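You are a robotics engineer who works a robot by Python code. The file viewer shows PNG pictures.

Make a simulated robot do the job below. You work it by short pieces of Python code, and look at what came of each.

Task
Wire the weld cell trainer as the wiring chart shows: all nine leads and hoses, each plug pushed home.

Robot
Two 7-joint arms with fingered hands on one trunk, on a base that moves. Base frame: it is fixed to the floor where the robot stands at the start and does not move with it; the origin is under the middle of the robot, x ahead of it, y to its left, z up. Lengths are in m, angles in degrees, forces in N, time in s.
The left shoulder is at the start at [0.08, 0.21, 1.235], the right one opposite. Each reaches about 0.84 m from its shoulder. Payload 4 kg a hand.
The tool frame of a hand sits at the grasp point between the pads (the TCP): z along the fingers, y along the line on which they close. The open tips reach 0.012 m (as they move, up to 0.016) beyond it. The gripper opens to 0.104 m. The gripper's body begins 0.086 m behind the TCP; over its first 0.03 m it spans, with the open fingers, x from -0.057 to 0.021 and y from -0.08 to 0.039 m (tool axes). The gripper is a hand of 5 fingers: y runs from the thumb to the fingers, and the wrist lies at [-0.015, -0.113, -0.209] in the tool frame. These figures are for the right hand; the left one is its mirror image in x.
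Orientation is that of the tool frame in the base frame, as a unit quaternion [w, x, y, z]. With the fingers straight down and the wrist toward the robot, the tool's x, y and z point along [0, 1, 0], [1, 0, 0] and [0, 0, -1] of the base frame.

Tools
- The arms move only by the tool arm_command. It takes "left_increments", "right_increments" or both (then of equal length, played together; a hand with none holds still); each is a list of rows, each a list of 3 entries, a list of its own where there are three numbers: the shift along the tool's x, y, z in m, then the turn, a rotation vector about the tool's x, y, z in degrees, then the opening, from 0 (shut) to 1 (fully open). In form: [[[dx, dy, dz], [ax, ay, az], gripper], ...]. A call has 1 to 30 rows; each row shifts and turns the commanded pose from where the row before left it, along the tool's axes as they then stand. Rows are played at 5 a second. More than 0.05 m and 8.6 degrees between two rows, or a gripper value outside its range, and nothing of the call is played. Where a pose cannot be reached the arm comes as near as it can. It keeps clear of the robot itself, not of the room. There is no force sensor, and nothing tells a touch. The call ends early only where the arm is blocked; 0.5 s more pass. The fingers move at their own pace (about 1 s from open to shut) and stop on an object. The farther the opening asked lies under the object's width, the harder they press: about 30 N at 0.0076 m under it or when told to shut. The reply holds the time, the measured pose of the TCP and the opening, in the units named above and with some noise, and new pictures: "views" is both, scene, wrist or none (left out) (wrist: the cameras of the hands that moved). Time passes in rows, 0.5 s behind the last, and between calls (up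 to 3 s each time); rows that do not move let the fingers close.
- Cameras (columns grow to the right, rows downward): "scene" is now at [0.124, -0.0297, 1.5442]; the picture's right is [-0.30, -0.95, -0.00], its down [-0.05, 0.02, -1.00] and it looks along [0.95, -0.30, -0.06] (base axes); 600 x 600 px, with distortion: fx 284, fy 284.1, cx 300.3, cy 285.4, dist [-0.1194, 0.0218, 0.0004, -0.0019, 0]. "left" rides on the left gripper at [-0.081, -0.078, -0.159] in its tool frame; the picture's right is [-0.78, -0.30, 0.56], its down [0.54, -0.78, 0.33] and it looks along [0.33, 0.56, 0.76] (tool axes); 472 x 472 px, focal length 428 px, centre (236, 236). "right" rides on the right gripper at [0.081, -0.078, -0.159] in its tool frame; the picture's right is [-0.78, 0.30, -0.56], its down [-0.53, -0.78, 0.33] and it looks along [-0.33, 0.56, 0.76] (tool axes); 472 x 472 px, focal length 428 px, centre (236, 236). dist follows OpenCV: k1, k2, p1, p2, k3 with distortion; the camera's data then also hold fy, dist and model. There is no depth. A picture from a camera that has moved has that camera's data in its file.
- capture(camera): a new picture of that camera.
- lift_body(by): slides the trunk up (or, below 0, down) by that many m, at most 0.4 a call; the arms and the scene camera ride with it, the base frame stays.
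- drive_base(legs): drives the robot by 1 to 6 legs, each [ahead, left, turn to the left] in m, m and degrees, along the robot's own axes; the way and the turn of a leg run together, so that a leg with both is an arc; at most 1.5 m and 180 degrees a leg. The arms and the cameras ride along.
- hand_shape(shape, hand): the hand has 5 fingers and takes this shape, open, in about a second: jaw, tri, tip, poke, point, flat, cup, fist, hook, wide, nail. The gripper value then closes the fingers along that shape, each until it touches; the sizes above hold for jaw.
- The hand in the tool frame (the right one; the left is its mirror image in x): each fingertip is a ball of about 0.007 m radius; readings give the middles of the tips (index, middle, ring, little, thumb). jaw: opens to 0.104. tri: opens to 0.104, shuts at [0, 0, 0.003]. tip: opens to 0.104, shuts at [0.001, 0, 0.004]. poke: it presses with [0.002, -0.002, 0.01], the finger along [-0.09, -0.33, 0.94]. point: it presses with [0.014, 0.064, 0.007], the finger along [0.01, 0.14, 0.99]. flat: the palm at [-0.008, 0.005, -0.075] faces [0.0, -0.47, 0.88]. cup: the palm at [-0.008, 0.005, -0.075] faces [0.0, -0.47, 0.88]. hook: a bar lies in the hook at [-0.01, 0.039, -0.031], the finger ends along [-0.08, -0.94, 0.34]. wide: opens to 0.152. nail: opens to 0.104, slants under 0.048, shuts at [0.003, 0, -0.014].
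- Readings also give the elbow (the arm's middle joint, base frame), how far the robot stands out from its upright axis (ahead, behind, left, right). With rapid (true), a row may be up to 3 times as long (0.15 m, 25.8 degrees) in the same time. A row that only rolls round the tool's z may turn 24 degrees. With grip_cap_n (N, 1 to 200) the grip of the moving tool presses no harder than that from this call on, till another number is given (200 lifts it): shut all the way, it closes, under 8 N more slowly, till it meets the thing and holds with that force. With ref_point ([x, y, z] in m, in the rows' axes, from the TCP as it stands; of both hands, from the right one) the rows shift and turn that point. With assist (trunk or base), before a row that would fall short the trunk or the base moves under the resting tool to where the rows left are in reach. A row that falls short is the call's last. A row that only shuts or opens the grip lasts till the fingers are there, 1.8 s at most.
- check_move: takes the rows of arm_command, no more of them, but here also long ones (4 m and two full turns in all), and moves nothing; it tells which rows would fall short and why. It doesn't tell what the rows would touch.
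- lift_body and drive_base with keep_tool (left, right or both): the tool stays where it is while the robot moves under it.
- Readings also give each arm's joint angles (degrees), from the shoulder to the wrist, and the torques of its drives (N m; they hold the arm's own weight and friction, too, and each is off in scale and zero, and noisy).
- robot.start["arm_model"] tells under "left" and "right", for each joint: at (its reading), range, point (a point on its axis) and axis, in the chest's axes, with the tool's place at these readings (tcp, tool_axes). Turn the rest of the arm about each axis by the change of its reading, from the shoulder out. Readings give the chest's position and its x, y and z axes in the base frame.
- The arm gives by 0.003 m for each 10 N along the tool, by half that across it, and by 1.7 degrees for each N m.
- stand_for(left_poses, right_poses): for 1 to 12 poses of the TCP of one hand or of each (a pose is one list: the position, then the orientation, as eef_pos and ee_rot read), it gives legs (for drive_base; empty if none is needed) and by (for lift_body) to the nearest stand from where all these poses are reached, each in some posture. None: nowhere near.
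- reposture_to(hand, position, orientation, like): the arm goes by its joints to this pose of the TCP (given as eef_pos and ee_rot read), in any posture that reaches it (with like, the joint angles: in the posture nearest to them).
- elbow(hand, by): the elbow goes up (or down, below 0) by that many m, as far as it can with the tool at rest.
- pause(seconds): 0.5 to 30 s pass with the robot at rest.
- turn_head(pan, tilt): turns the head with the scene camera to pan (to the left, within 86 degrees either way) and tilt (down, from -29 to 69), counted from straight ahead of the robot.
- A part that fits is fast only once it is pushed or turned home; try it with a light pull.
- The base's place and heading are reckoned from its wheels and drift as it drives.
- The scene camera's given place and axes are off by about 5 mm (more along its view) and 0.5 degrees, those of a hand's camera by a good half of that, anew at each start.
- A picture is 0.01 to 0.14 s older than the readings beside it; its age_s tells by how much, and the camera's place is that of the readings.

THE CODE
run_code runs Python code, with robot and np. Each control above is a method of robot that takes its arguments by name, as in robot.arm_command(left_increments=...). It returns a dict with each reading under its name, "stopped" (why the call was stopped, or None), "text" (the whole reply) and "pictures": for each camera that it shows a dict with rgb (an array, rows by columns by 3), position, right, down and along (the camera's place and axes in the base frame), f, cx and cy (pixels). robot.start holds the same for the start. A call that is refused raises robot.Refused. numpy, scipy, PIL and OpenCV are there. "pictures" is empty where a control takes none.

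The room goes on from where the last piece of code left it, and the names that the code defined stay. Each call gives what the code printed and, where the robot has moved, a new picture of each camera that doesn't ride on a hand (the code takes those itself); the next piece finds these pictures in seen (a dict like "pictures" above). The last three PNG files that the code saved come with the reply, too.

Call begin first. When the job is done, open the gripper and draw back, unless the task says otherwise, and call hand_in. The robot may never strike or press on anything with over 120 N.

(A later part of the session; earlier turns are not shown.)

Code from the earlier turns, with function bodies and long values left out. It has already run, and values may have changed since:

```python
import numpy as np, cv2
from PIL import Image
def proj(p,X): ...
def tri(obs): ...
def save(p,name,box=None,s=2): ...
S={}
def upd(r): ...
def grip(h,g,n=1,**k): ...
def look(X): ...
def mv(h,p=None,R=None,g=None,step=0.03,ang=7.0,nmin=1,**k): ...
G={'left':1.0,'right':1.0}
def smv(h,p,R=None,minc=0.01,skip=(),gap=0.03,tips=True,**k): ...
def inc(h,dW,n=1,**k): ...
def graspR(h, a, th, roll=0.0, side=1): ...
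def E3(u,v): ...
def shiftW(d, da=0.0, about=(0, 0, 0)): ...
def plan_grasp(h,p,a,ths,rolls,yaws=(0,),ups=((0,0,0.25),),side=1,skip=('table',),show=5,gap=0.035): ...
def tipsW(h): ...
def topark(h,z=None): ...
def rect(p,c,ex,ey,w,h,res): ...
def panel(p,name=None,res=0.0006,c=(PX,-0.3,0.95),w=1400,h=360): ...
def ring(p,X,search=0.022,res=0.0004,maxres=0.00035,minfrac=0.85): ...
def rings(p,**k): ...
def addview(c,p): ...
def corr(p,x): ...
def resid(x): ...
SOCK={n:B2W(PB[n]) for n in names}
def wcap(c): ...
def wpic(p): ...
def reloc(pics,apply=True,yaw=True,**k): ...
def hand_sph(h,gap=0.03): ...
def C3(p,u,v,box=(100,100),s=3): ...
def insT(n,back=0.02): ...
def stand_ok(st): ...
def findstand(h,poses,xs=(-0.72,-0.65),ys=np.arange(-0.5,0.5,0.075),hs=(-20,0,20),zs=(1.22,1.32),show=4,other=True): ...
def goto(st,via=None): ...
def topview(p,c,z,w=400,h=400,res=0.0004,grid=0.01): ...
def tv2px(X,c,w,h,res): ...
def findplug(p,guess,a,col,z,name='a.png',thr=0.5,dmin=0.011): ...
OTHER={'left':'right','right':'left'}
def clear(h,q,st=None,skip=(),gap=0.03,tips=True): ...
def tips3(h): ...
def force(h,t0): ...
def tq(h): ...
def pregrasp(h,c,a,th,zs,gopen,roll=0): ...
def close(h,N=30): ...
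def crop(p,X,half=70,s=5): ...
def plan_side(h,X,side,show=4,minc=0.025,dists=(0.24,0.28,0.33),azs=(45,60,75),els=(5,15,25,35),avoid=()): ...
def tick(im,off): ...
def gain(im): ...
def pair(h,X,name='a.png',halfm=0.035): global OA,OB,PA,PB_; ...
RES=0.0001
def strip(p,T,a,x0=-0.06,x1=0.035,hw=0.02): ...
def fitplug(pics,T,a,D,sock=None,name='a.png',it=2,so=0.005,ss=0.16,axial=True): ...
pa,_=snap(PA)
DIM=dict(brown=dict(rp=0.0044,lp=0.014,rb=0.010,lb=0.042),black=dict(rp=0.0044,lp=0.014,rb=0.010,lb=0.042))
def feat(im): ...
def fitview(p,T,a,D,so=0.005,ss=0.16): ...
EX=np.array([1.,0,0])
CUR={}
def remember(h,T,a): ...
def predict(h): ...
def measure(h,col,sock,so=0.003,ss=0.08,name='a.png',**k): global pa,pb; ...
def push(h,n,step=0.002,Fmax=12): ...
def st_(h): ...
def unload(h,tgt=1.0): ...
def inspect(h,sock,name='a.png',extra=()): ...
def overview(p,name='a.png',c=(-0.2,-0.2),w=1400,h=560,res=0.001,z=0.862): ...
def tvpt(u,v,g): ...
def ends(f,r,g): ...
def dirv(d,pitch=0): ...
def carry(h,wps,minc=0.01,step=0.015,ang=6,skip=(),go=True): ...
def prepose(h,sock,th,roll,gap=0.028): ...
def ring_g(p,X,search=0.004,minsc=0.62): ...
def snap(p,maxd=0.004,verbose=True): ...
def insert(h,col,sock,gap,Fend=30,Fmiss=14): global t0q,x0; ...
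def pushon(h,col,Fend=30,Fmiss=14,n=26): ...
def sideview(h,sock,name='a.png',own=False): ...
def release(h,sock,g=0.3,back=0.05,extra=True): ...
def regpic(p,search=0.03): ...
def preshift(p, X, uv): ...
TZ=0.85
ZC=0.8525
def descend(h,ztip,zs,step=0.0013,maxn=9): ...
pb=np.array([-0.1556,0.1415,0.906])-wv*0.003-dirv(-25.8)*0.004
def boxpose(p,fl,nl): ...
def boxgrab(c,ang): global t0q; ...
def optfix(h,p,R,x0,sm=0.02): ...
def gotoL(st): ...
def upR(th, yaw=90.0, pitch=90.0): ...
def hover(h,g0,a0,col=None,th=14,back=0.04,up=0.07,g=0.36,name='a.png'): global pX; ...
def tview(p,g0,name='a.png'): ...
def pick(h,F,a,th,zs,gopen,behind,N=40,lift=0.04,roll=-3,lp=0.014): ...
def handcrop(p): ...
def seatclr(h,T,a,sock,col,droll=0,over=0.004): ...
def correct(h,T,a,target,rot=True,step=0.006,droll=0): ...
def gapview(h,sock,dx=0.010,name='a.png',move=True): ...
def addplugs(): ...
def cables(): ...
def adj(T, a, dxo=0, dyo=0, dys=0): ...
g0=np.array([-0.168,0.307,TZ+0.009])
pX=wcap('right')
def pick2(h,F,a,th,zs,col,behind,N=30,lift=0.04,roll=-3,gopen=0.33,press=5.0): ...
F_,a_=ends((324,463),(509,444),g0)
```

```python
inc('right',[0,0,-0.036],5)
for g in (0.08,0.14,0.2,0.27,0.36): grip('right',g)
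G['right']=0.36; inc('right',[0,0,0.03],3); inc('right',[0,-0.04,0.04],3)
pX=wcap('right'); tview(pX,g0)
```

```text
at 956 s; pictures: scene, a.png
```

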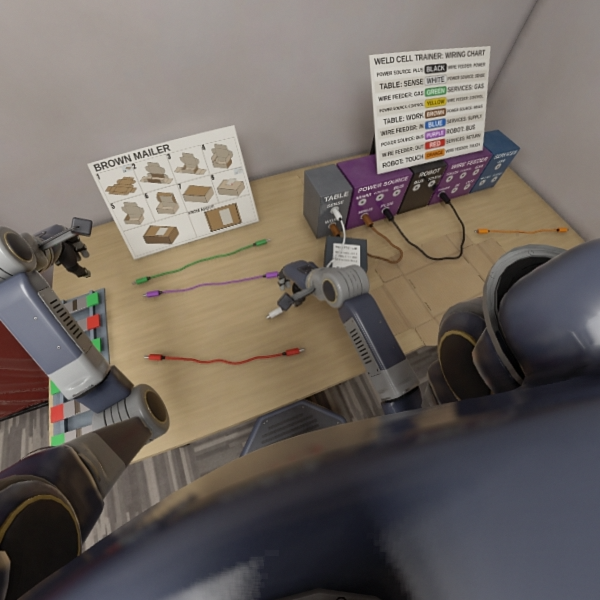

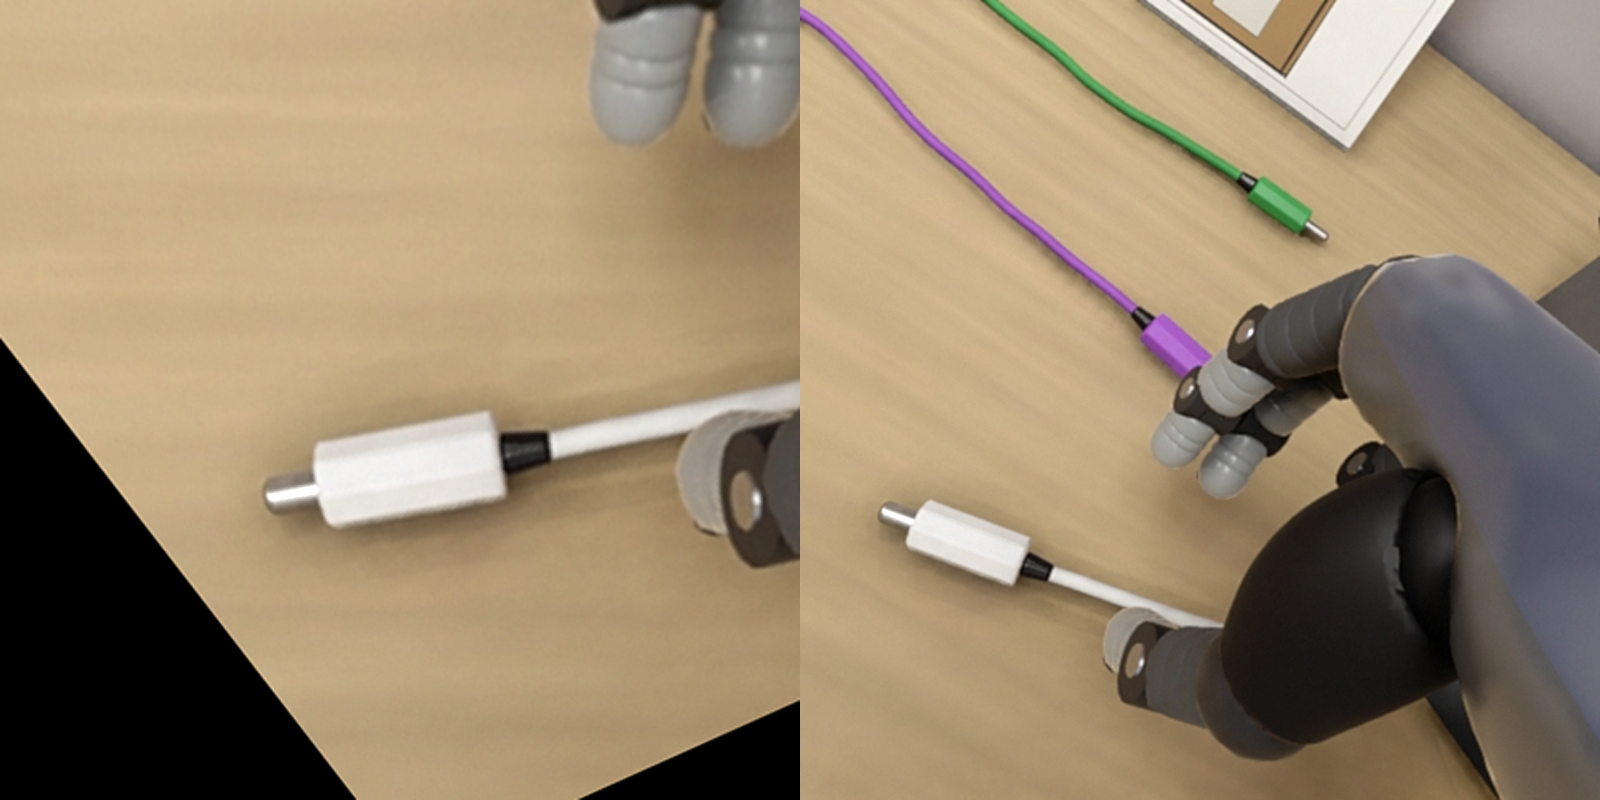

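```python
def ft(h): return (np.array(S[h+'_fingertips'])[[0,1,4]]*1000).round(1).tolist()
def pick3(h,F,a,th,zs,col,behind,Ns=(6,12,22),lift=0.04,roll=-3,gopen=0.33,press=2.2,dz=0.0):
    D=DIM[col]; roll=roll*(1 if h=='right' else -1)
    pregrasp(h,F-a*behind,a,th,zs,gopen,roll); t0=tq(h)
    G[h]=(2*D['rb']+0.006)/0.104; grip(h,G[h]); log=[]
    for i in range(10):
        inc(h,[0,0,-0.001]); Fz=force(h,t0)[2]; z=tips3(h)[:,2]; log.append(f'{z.min():.4f}|{Fz:.1f}')
        if (Fz<-press and z.min()<zs+0.0095) or Fz<-5 or z.min()<zs+0.0065: break
    if dz: inc(h,[0,0,dz])
    print(' '.join(log),'tips',tips3(h)[:,2]); G[h]=0.0
    for N in Ns:
        grip(h,0.0,grip_cap_n=N); upd(robot.pause(seconds=0.5)); print(N,S[h+'_grip_width'],ft(h),tips3(h)[:,2],force(h,t0).round(1))
    A=wcap(h); inc(h,[0,0,lift],6); print('lifted',S[h+'_grip_width'],ft(h)); B=wcap(h)
    Image.fromarray(np.hstack([handcrop(A),handcrop(B)])).save('a.png')
    R=graspR(h,a,th,roll); CUR['at']=R.T@a; CUR['Tt']=np.array([0,0,0.0035])+CUR['at']*(behind+D['lp'])
F_,a_=ends((320,486),(499,454),g0)
pick3('right',F_,a_,10,TZ,'white',0.019)
```

```text
front [-0.1853  0.3229  0.859 ] len 0.0364 dir 100.1
path right err 0.0 clear (0.086, 'label', 10) margin 40 q [  5. -11. -15. 101.   7. -51.   0.]
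0.8613|-0.4 0.8609|-1.1 0.8598|-0.6 0.8593|-3.3 tips [0.8627 0.8593 0.8595]
6 0.0102 [[9.2, 12.3, 3.6], [-9.8, 12.4, 4.7], [-0.7, -14.7, 2.8]] [0.862  0.8578 0.8598] [-1.  -0.2 -0.9]
12 0.0091 [[8.6, 10.6, 4.8], [-8.5, 11.6, 4.5], [-0.6, -14.1, 2.7]] [0.8606 0.8582 0.8599] [-0.5 -0.2 -1.2]
22 0.0075 [[7.9, 11.0, 4.0], [-6.7, 11.0, 4.6], [0.1, -13.7, 3.5]] [0.8614 0.8584 0.8594] [-0.4 -0.2 -1.3]
lifted 0.0069 [[8.6, 12.2, 4.0], [-8.8, 10.8, 3.8], [0.1, -13.7, 3.5]]
at 967 s; pictures: scene, a.png
```

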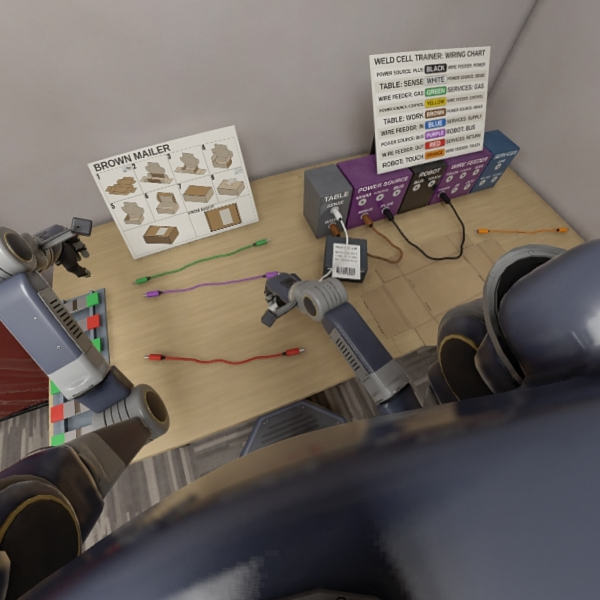

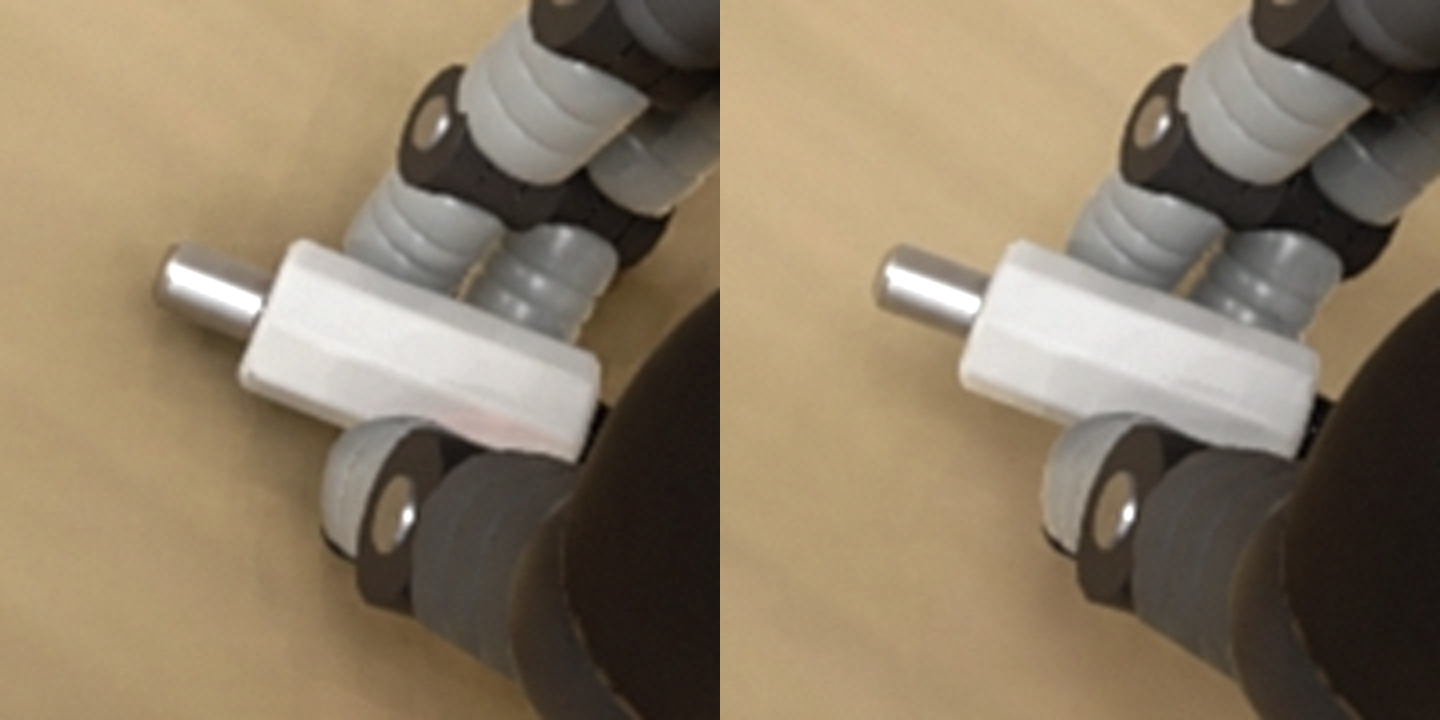

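```python
pi_,Ri=prepose('right','P_SENSE',10,10,gap=0.055)
carry('right',[((-0.19,0.25,1.0),graspR('right',dirv(90),10,0)),((-0.16,0.12,1.08),graspR('right',dirv(55),10,0)),((-0.13,-0.02,1.05),graspR('right',dirv(10),10,5)),(pi_,Ri)],step=0.012,ang=5)
p=wcap('scene'); save(p,'b.png',(250,130,470,330),4)
sv=plan_side('left',SOCK['P_SENSE']-[0.025,0,0],1,show=6,avoid=cables(),els=(15,25,35))
```

```text
path right err 0.0 clear (0.045, 'blk', 2) margin 16 q [ 18.  31.   4.  74. -24. -87.  70.]
end err [ 0.3 -1.1 -3.1] 0.3 width 0.0074 [19.0, 30.2, 2.3, 75.5, -23.0, -86.9, 70.3]
4.89 (0.33, 60, 15, 100) [-18.  53. -61.  50.  59. -12. -80.] (0.031, 'other', 15)
5.03 (0.33, 45, 15, 80) [-32.  39. -32.  56. -10. -19. -13.] (0.038, 'other', 14)
5.04 (0.33, 45, 15, 60) [-32.  36. -27.  54.  -6. -13.  -2.] (0.043, 'pl_T_SENSE', 0)
5.1 (0.33, 45, 15, 40) [-34.  33. -20.  51.  -4.  -6.  11.] (0.034, 'pl_T_SENSE', 0)
5.15 (0.33, 60, 25, 0) [-31.  41. -11.  38.  70. -25. -34.] (0.033, 'trainer', 4)
5.15 (0.33, 60, 25, -20) [-33.  37. -11.  40.  71. -21. -16.] (0.026, 'blk', 2)
at 977 s; pictures: scene, b.png
```

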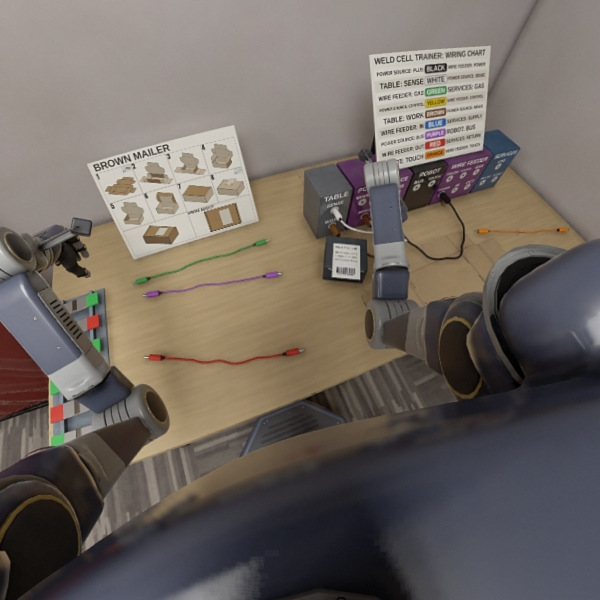

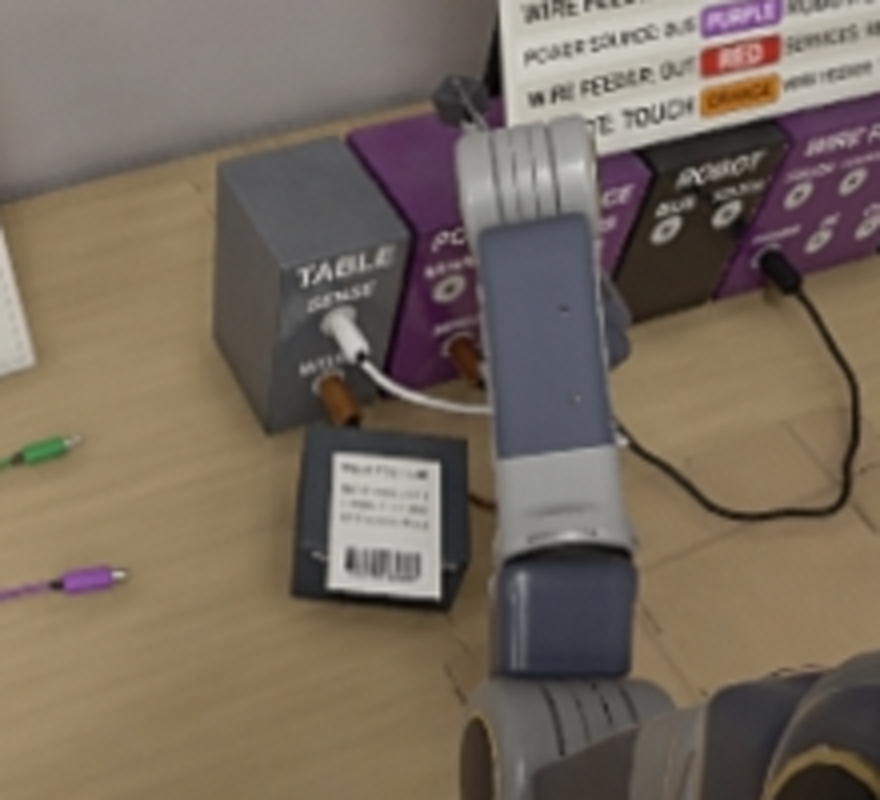

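```python
mv('left',sv[1][4],sv[1][5],g=0.3)
T,a=measure('right','white','P_SENSE',so=0.007,ss=0.2); save(pb,'b.png'); print(CUR)
```

```text
snap right NONE
snap left ['P_SENSE'] 0 [ 1.2  1.5 -0.1] [-0.04 -0.01  0.01] res px 0.04
fit rp [np.float64(3.45), np.float64(3.6)] rb [np.float64(8.82), np.float64(9.9)] xt [np.float64(0.2), np.float64(3.4)] view angle 56.0
tip-socket mm [-55.19   6.56   7.5 ] yaw,pitch [12.6 10.8]
{'Tt': array([ 0.0307, -0.0094,  0.0003]), 'at': array([ 0.9683, -0.2485,  0.0255])}
at 982 s; pictures: scene, a.png, b.png
```

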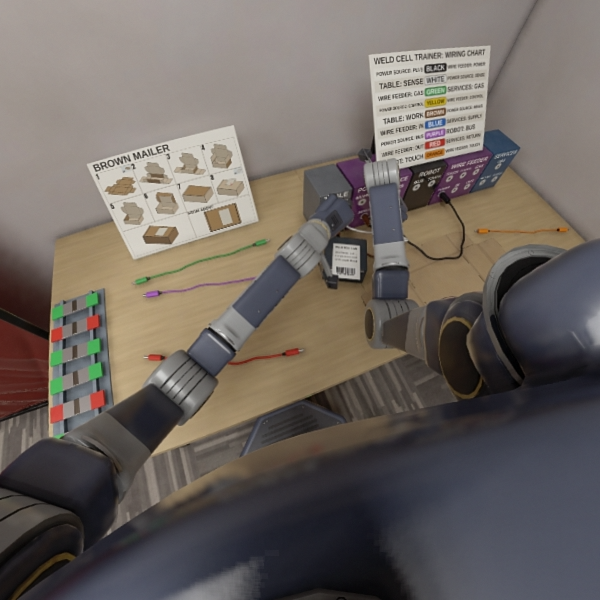

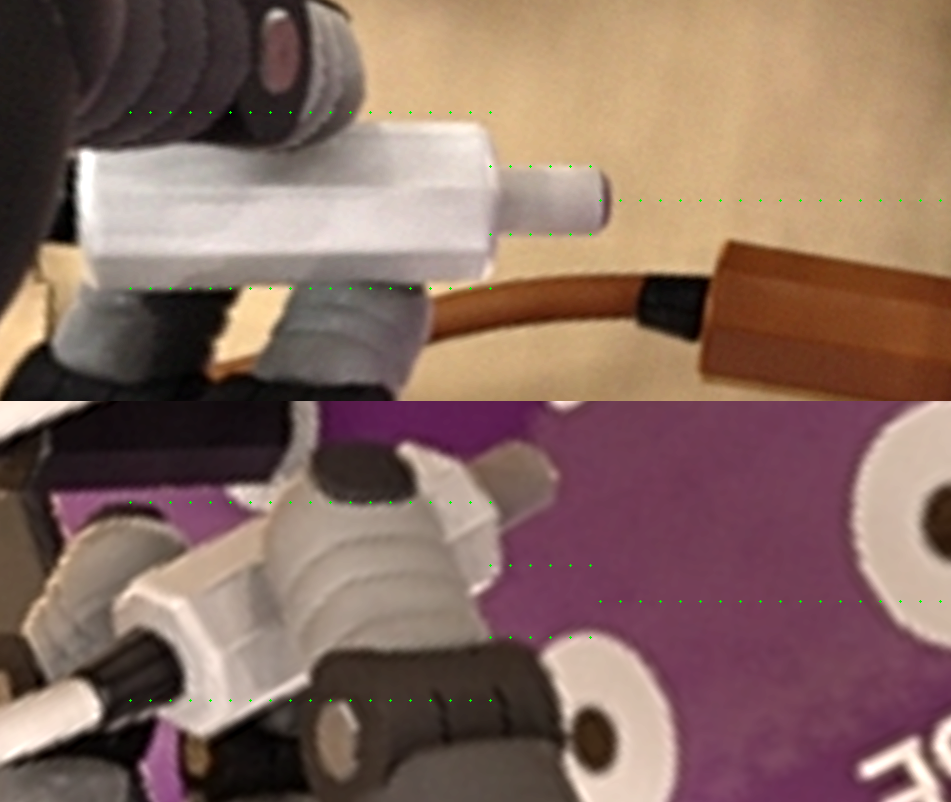

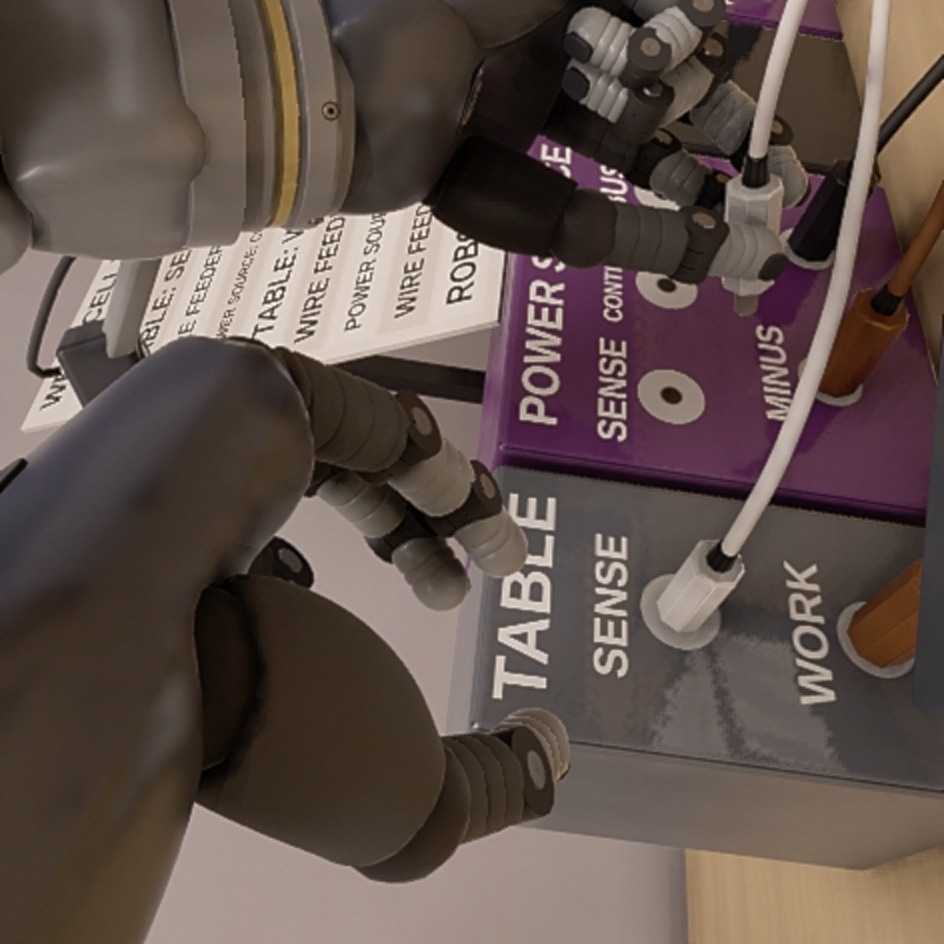

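```python
def spx(p,T,a,u,v):
    ey=strip(p,T,a)[1]; X=T+a*(u*RES-0.06)+ey*(v-200)*RES; return proj(p,X)
def manual(h,col,sock,T,a,tip_o,rear_o,tip_s,rear_s,refit=True,so=0.0012,ss=0.04):
    f=lambda o,s:tri([(pa,*spx(pa,T,a,*o)),(pb,*spx(pb,T,a,s[0],s[1]-401))])
    (A,e1),(B,e2)=f(tip_o,tip_s),f(rear_o,rear_s); L=np.linalg.norm(A-B); an=(A-B)/L
    print('len',L.round(4),'res px',np.abs(e1).max().round(1),np.abs(e2).max().round(1),'tip-socket',((A-SOCK[sock])*1000).round(1),'yaw,pitch',np.degrees(np.arcsin(an[1:])).round(1))
    if refit: A,an=fitplug([pa,pb],A,an,DIM[col],SOCK[sock],'a.png',so=so,ss=ss); print('refit',((A-SOCK[sock])*1000).round(1),np.degrees(np.arcsin(an[1:])).round(1))
    remember(h,A,an); return A,an
T,a=manual('right','white','P_SENSE',T,a,(603,201),(106,208),(535,482),(170,660)); print(CUR)
```

```text
len 0.0457 res px 1.6 1.0 tip-socket [-55.8   4.1  -6.8] yaw,pitch [  8.6 -16.2]
fit rp [np.float64(3.75), np.float64(3.9)] rb [np.float64(8.82), np.float64(9.9)] xt [np.float64(0.2), np.float64(2.4)] view angle 67.0
refit [-55.8   3.5  -7.9] [  7.8 -14.7]
{'Tt': array([ 0.0275, -0.0037,  0.0145]), 'at': array([ 0.8935, -0.0874,  0.4404])}
at 982 s; pictures: a.png
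```

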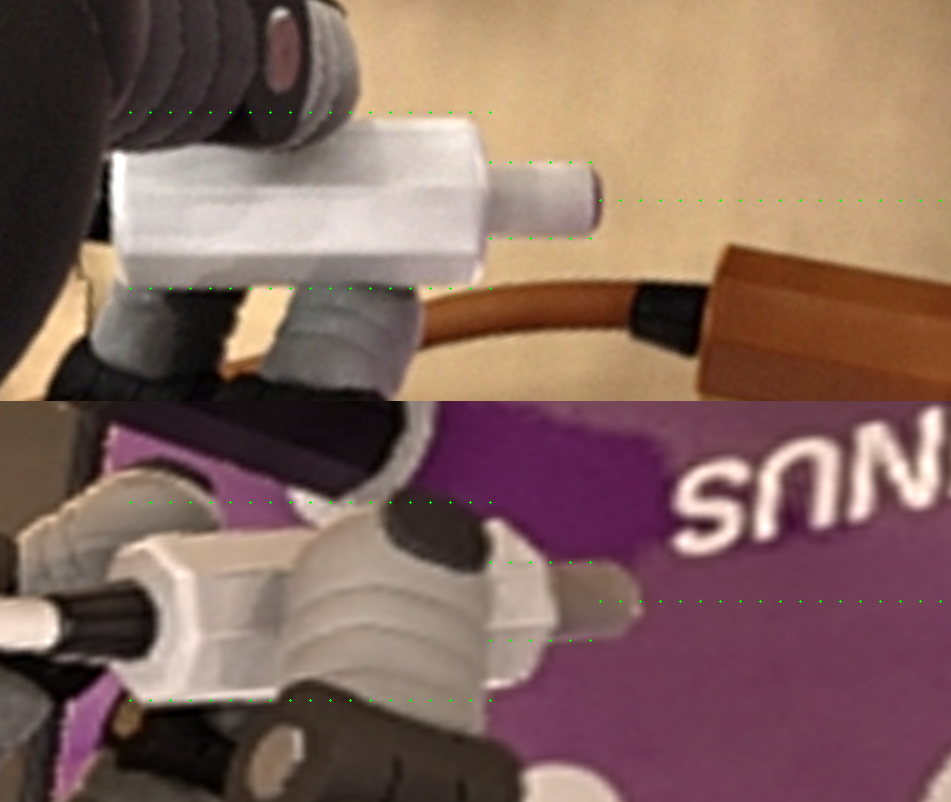

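```python
a2=a+np.array([0,0,-0.03]); a2/=np.linalg.norm(a2)
seatclr('right',T,a2,'P_SENSE','white',0)
correct('right',T,a2,SOCK['P_SENSE']-[0.026,0,0])
T,a=measure('right','white','P_SENSE',so=0.003,ss=0.08); save(pb,'b.png'); print(CUR,ft('right'))
```

```text
droll 0 err 0.0 [ 16.  32.   4.  68. -24. -71.  88.] {'chart': (0.057, 6), 'trainer': (0.01, 3), 'table': (0.116, 4)} (0.009, 'other', 39)
snap right ['P_SENSE', 'P_CTRL', 'P_BUS'] 3 [2.7 0.9 0.4] [ 0.02 -0.03 -0.01] res px 0.14
snap left ['P_SENSE'] 0 [ 1.2  1.5 -0. ] [-0.04 -0.01  0.01] res px 0.04
fit rp [np.float64(3.0), np.float64(3.6)] rb [np.float64(8.82), np.float64(8.82)] xt [np.float64(4.5), np.float64(-4.8)] view angle 53.0
tip-socket mm [-22.18   0.53   3.81] yaw,pitch [0.8 4.1]
{'Tt': array([ 0.0329, -0.0055,  0.0135]), 'at': array([ 0.9107, -0.1104,  0.3981])} [[9.8, 9.2, 2.6], [-10.5, 8.6, 3.1], [-2.9, -13.9, 3.1]]
at 984 s; pictures: scene, a.png, b.png
```

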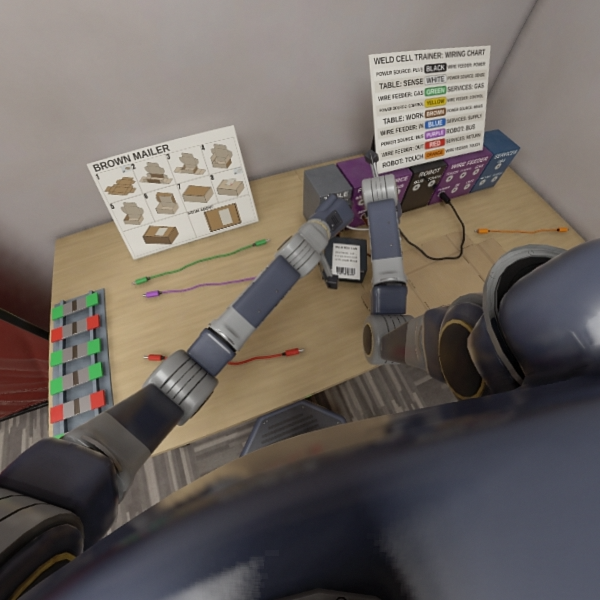

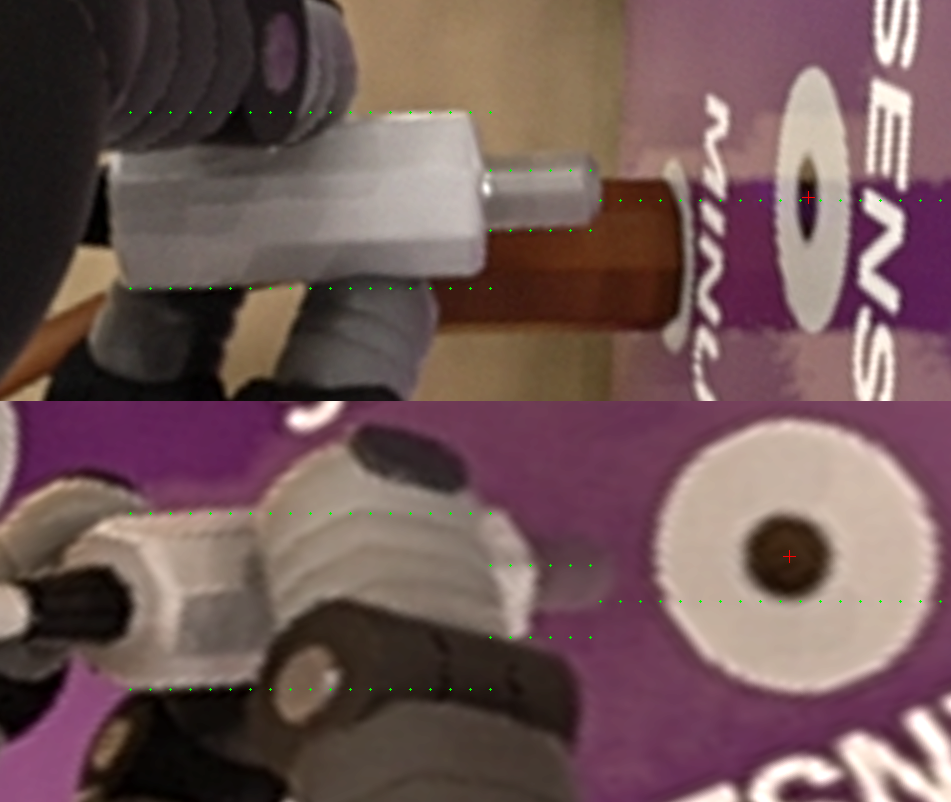

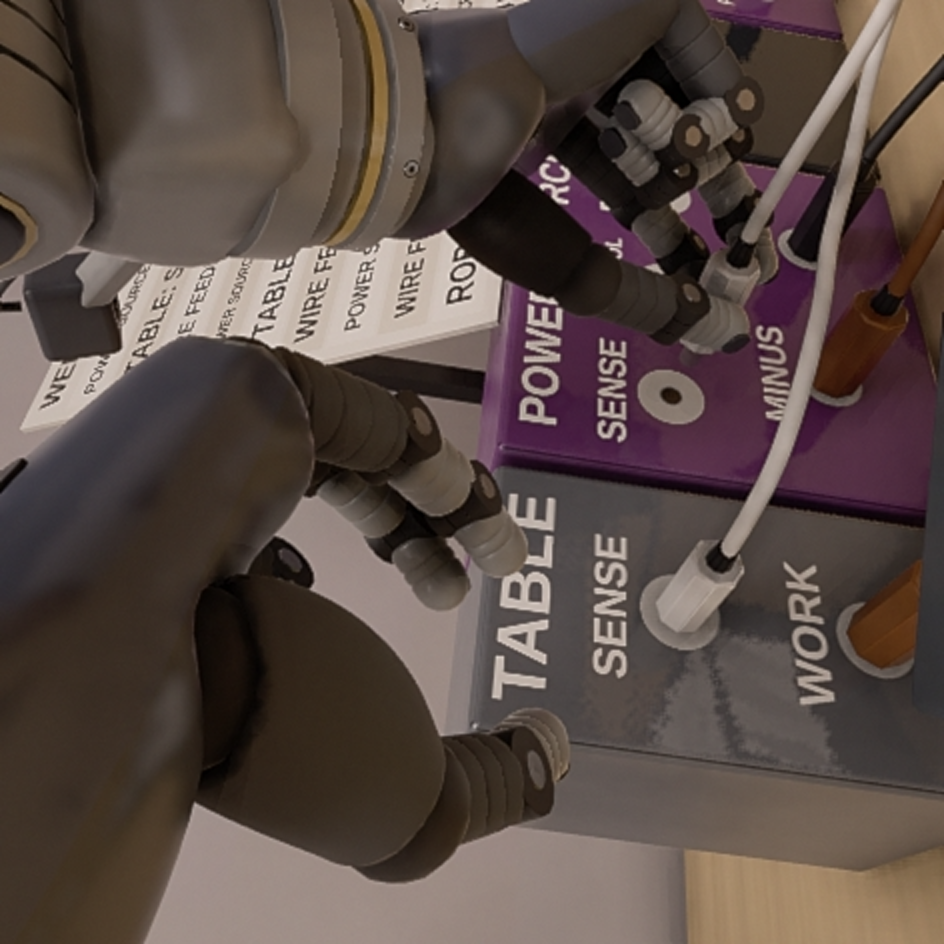

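```python
T,a=manual('right','white','P_SENSE',T,a,(597,188),(135,207),(590,571),(122,601),refit=False); print(CUR)
for d in (0,6,12): seatclr('right',T,a,'P_SENSE','white',d)
```

```text
len 0.0467 res px 0.2 0.5 tip-socket [-22.1   1.    0.7] yaw,pitch [2.7 1. ]
{'Tt': array([ 0.0315, -0.0054,  0.0163]), 'at': array([ 0.8828, -0.1316,  0.451 ])}
droll 0 err 0.0001 [ 15.  33.   4.  67. -26. -74.  91.] {'chart': (0.062, 6), 'trainer': (0.016, 3), 'table': (0.117, 4)} (0.007, 'other', 39)
droll 6 err 0.0001 [ 17.  35.   6.  66. -20. -76.  88.] {'chart': (0.064, 6), 'trainer': (0.016, 3), 'table': (0.114, 4)} (0.024, 'other', 38)
droll 12 err 0.0 [ 18.  37.   8.  64. -14. -78.  85.] {'chart': (0.066, 6), 'trainer': (0.015, 3), 'table': (0.111, 4)} (0.035, 'pl_P_MINUS', 1)
at 984 s; pictures: none, as the robot has not moved
```

```python
def views(h,col,sock,name='a.png'):
    # strips about the socket's axis, no fit: tip expected at column 600
    global pa,pb
    pa,_=snap(wcap(h)); pb,_=snap(wcap(OTHER[h])); T,a=predict(h); T=np.r_[T[0],SOCK[sock][1:]]; a=EX.copy(); D=DIM[col]; out=[]
    for p in(pa,pb):
        im=strip(p,T,a)[0]; im=gain(im).copy(); px=lambda x,y:(int(round((x+0.06)/RES)),int(round(200+y/RES)))
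        for sg in(1,-1):
            for x in np.arange(-D['lp'],0.0001,0.002): cv2.circle(im,px(x,sg*D['rp']),1,(0,255,0),-1)
            for x in np.arange(-D['lp']-D['lb'],-D['lp']+0.0001,0.002): cv2.circle(im,px(x,sg*D['rb']),1,(0,255,0),-1)
        cv2.drawMarker(im,px(SOCK[sock][0]-T[0],0),(255,0,0),cv2.MARKER_CROSS,13,1); out.append(im)
    Image.fromarray(np.vstack(out)).save(name); print('pred tip-socket',((predict(h)[0]-SOCK[sock])*1000).round(1)); return T,a
correct('right',T,a,SOCK['P_SENSE']-[0.018,0,0],droll=7)
T,a=views('right','white','P_SENSE')
```

```text
snap right ['P_SENSE', 'P_CTRL', 'P_BUS'] 3 [ 2.8 -0.3  0.1] [ 0.01 -0.02  0.01] res px 0.2
snap left ['P_SENSE'] 0 [ 1.2  1.6 -0. ] [-0.04 -0.01  0.01] res px 0.05
pred tip-socket [-17.7   0.9  -0.7]
at 986 s; pictures: scene, a.png
```

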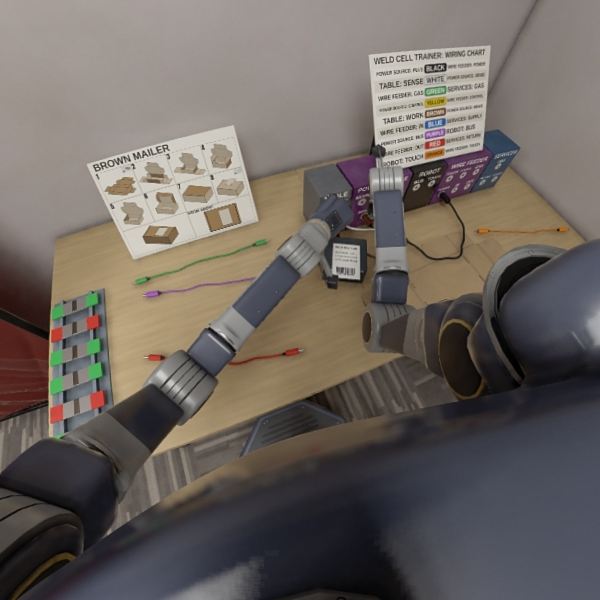

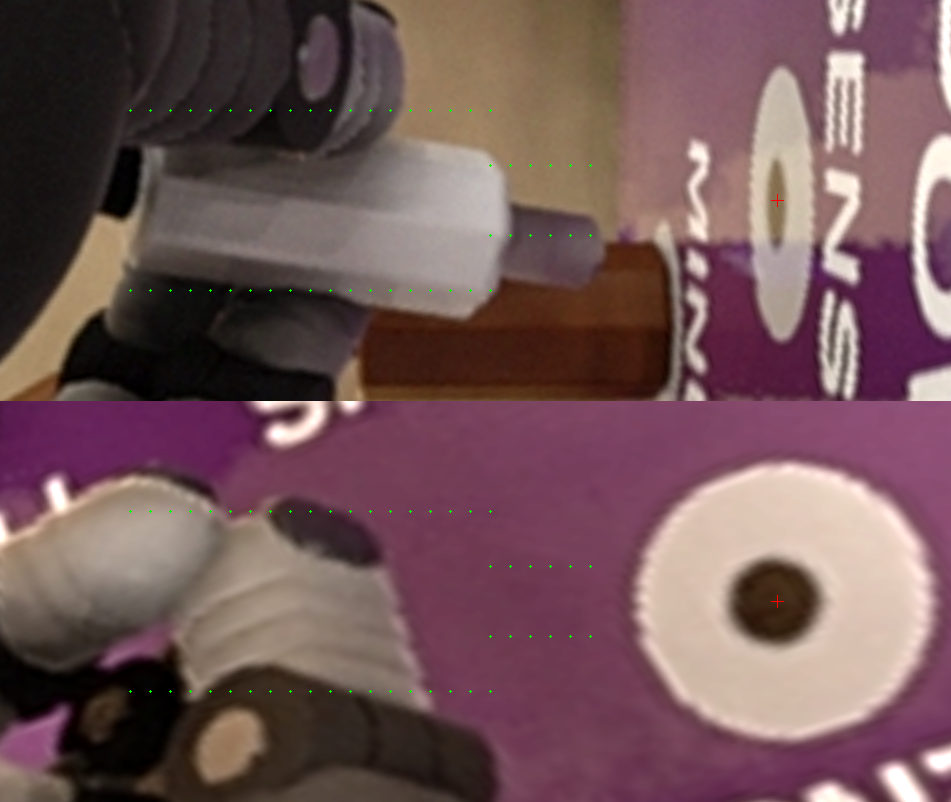

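```python
A=wcap('right'); B=wcap('left'); print(S['right_grip_width'],ft('right')); save(A,'a.png'); save(B,'b.png')
```

```text
0.0074 [[8.4, 9.7, 4.0], [-10.4, 9.9, 2.3], [-1.3, -13.7, 2.2]]
at 986 s; pictures: a.png, b.png
```

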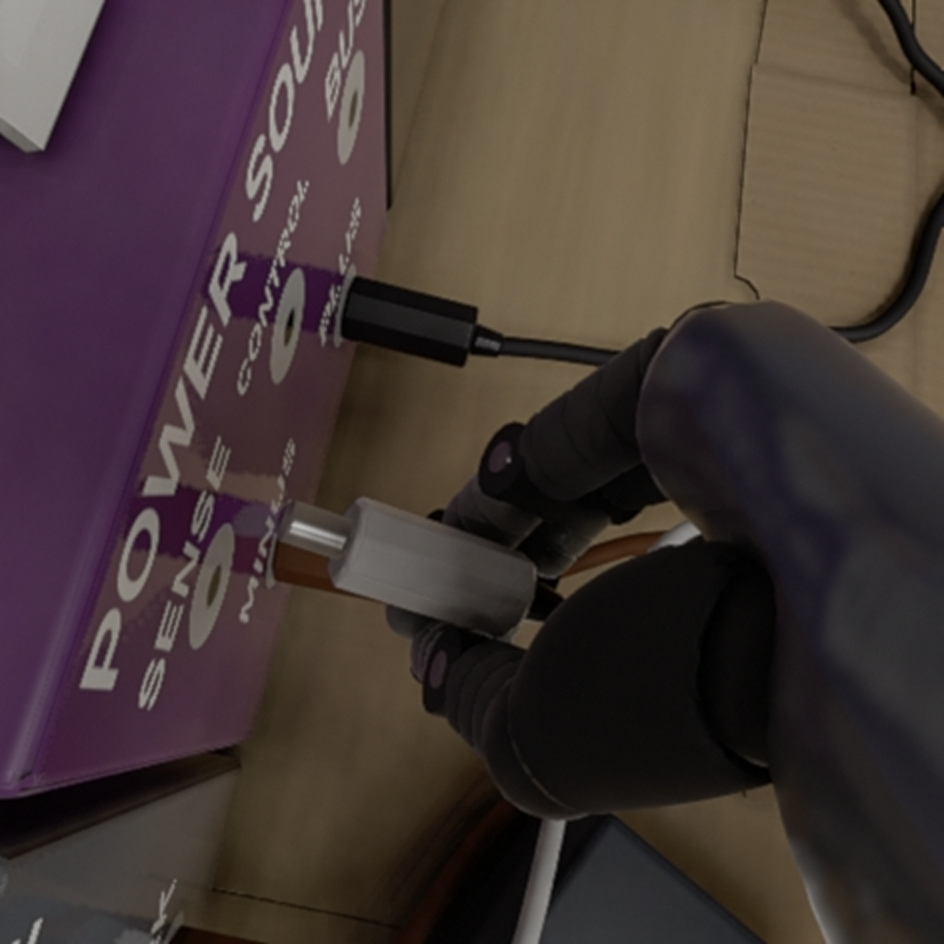

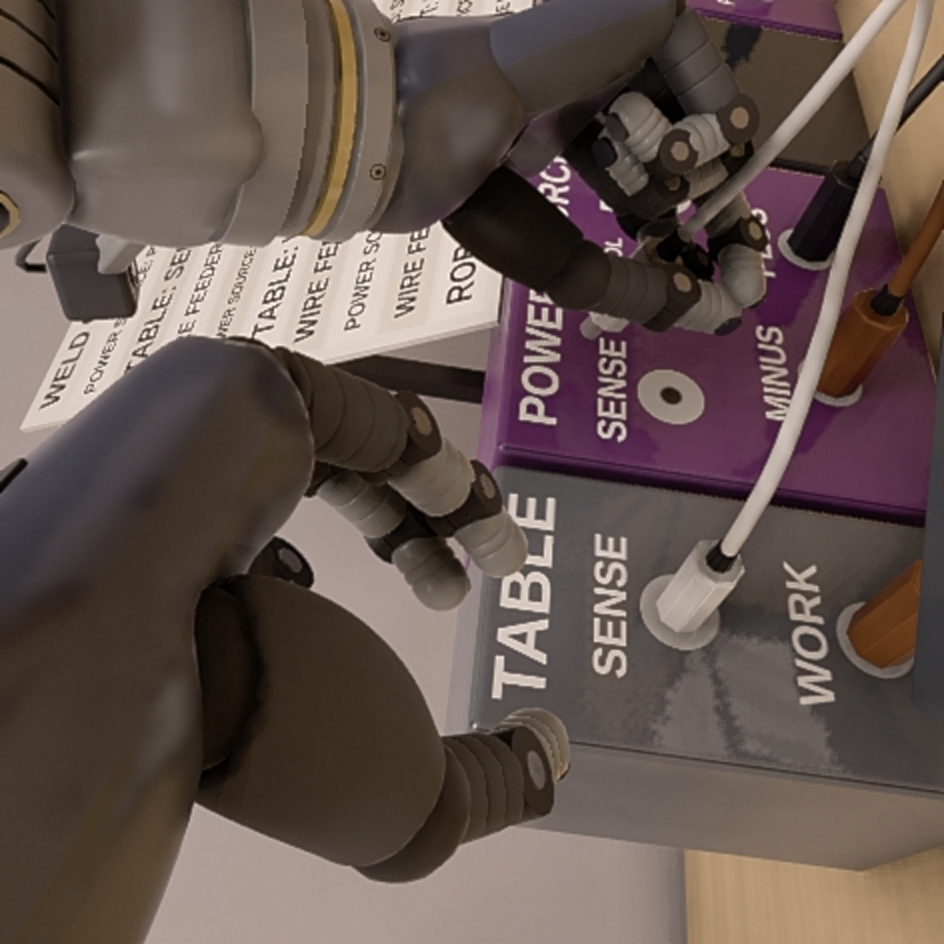

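```python
inc('left',[-0.04,0.05,0.05],3); topark('left')
carry('right',[((-0.13,-0.06,0.97),graspR('right',dirv(-15),12,5)),((-0.215,-0.06,0.93),graspR('right',dirv(-40),6,0)),((-0.22,-0.06,0.868),graspR('right',dirv(-40),4,0))],step=0.012,ang=5,skip=('table','card'))
print(tips3('right')); save(wcap('right'),'a.png'); save(wcap('scene'),'b.png',(250,130,470,330),4)
```

```text
path left err 0.0 clear (0.054, 'other', 13) margin 23 q [ 10.  30.  -0. 105.   0. -92.   0.]
path right err 0.0 clear (0.036, 'blk', 16) margin 11 q [ 16.  17.   6.  71. -38. -96. 108.]
end err [ 1.5 -0.7 -1.8] 0.3 width 0.0001 [15.4, 16.4, 7.4, 71.7, -38.4, -95.4, 107.9]
[[-0.2168 -0.0661  0.8622]
 [-0.2261 -0.0586  0.8631]
 [-0.2181 -0.0576  0.8651]]
at 997 s; pictures: scene, a.png, b.png
```

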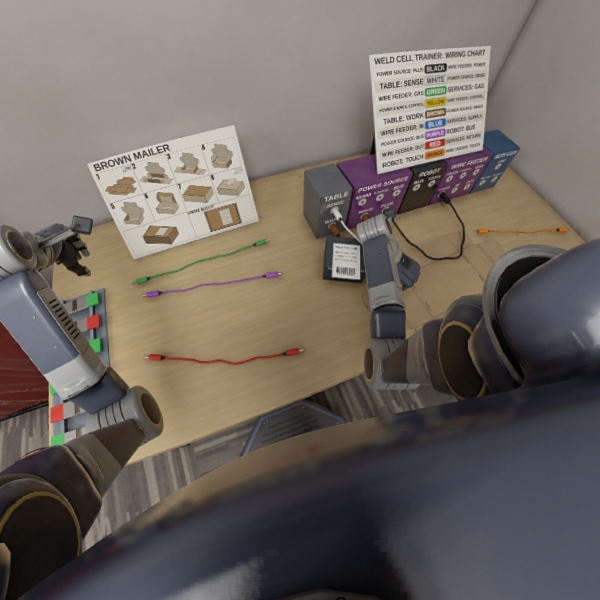

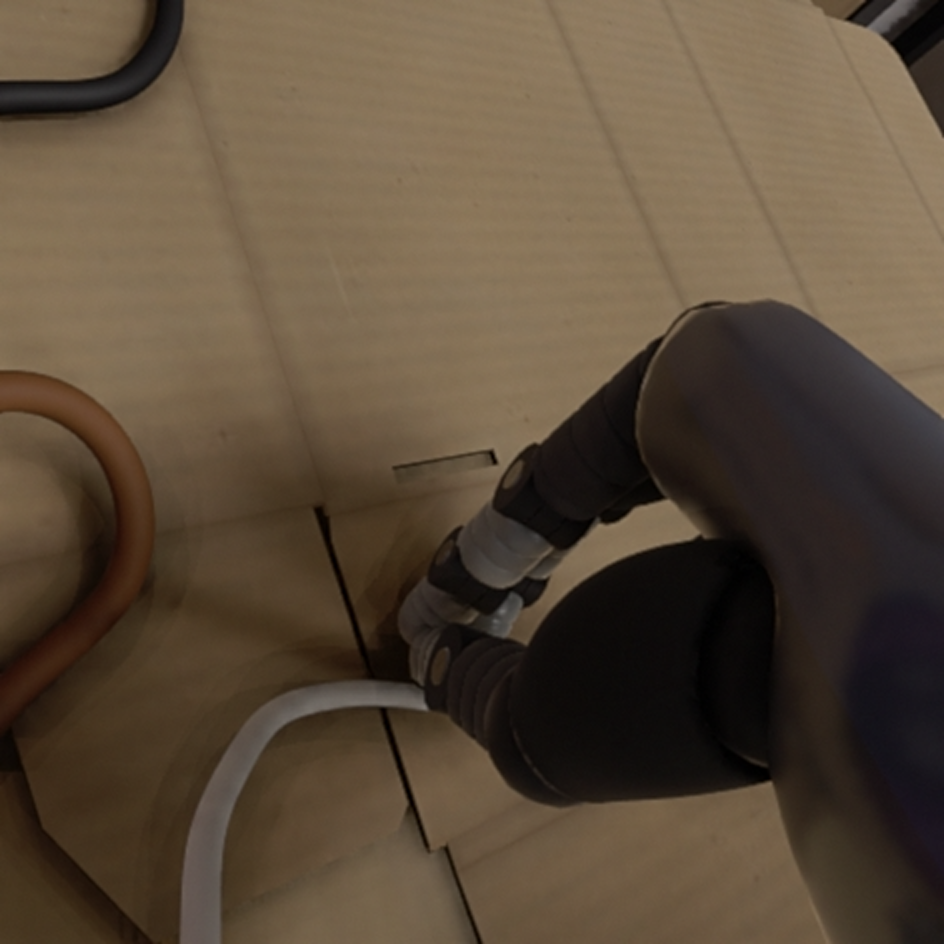

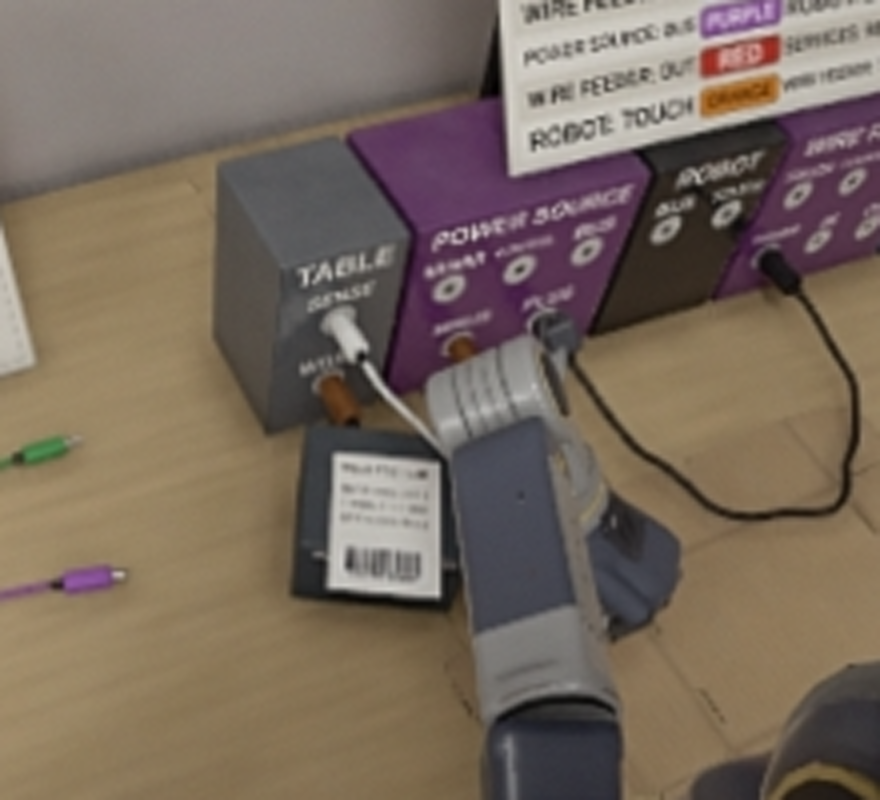

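```python
inc('right',[0,0,0.08],5); G['right']=0.33; topark('right')
p=look([-0.2,0.0,0.86]); reloc([p]); overview(p,c=(-0.2,0.05),w=1000,h=900,res=0.0006)
```

```text
path right err 0.0 clear (0.055, 'blk', 2) margin 8 q [ 18.  30. -10. 105.   3. -92.   4.]
reloc n 11 d [ 0.3 -0.2 -0.2] yaw 0.01 rms px 0.08
at 1004 s; pictures: scene, a.png
```

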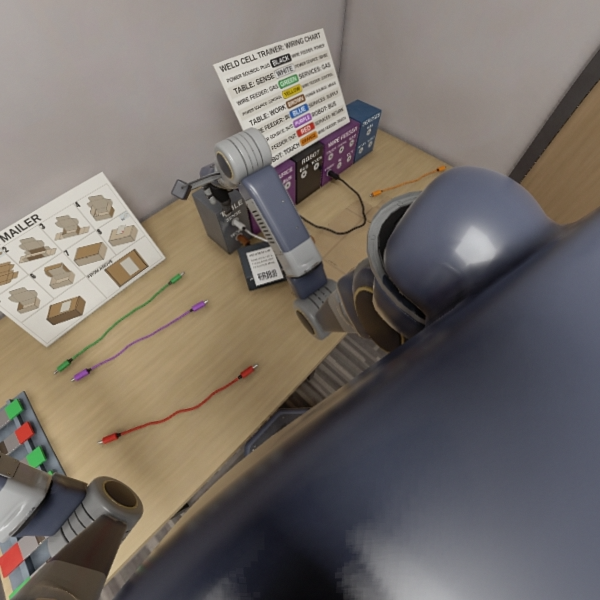

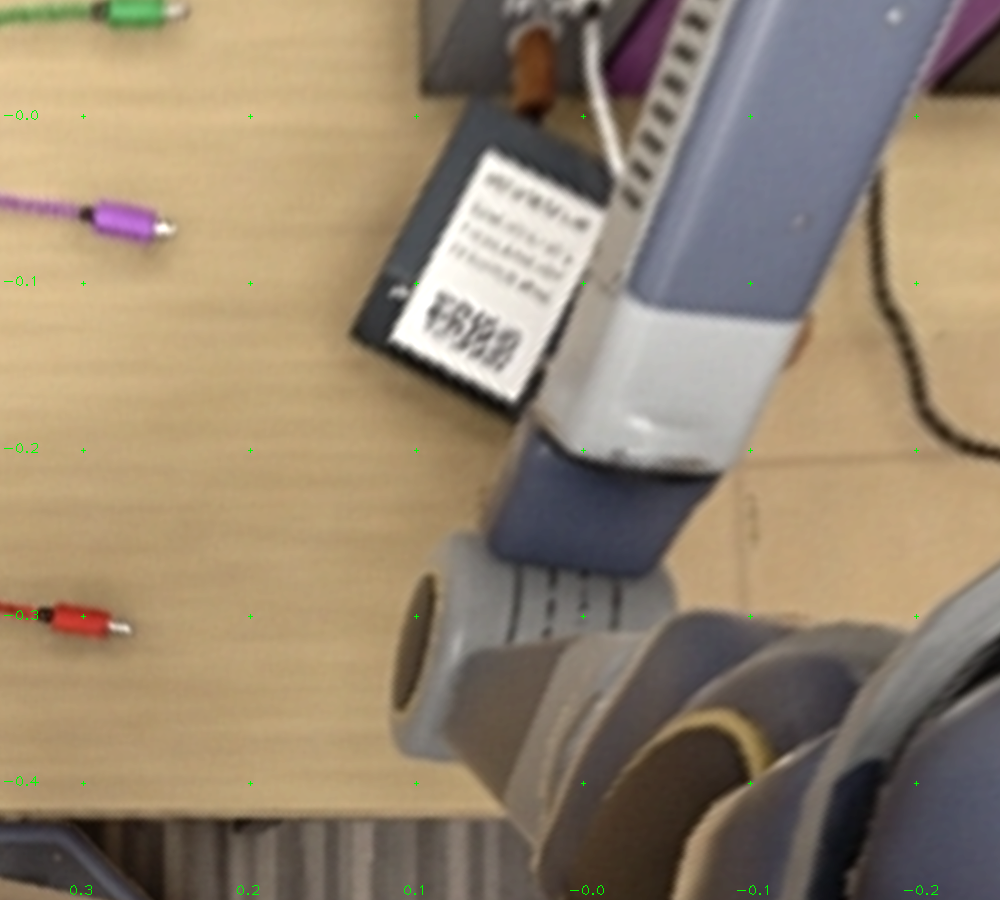

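```python
g0=np.array([-0.27,-0.01,ZC+0.0085])
smv('right',[-0.26,-0.09,1.0],graspR('right',dirv(90),8),g=0.33)
pX=wcap('right'); overview(pX,c=(-0.22,0.0),w=800,h=800,res=0.0005); save(pX,'b.png')
```

```text
path right err 0.0 clear (0.087, 'trainer', 0) margin 13 q [  55.   18.   14.   95.   33. -102.  -55.]
mv err right [-0.001  -0.0039 -0.0014] 0.4
at 1007 s; pictures: scene, a.png, b.png
```

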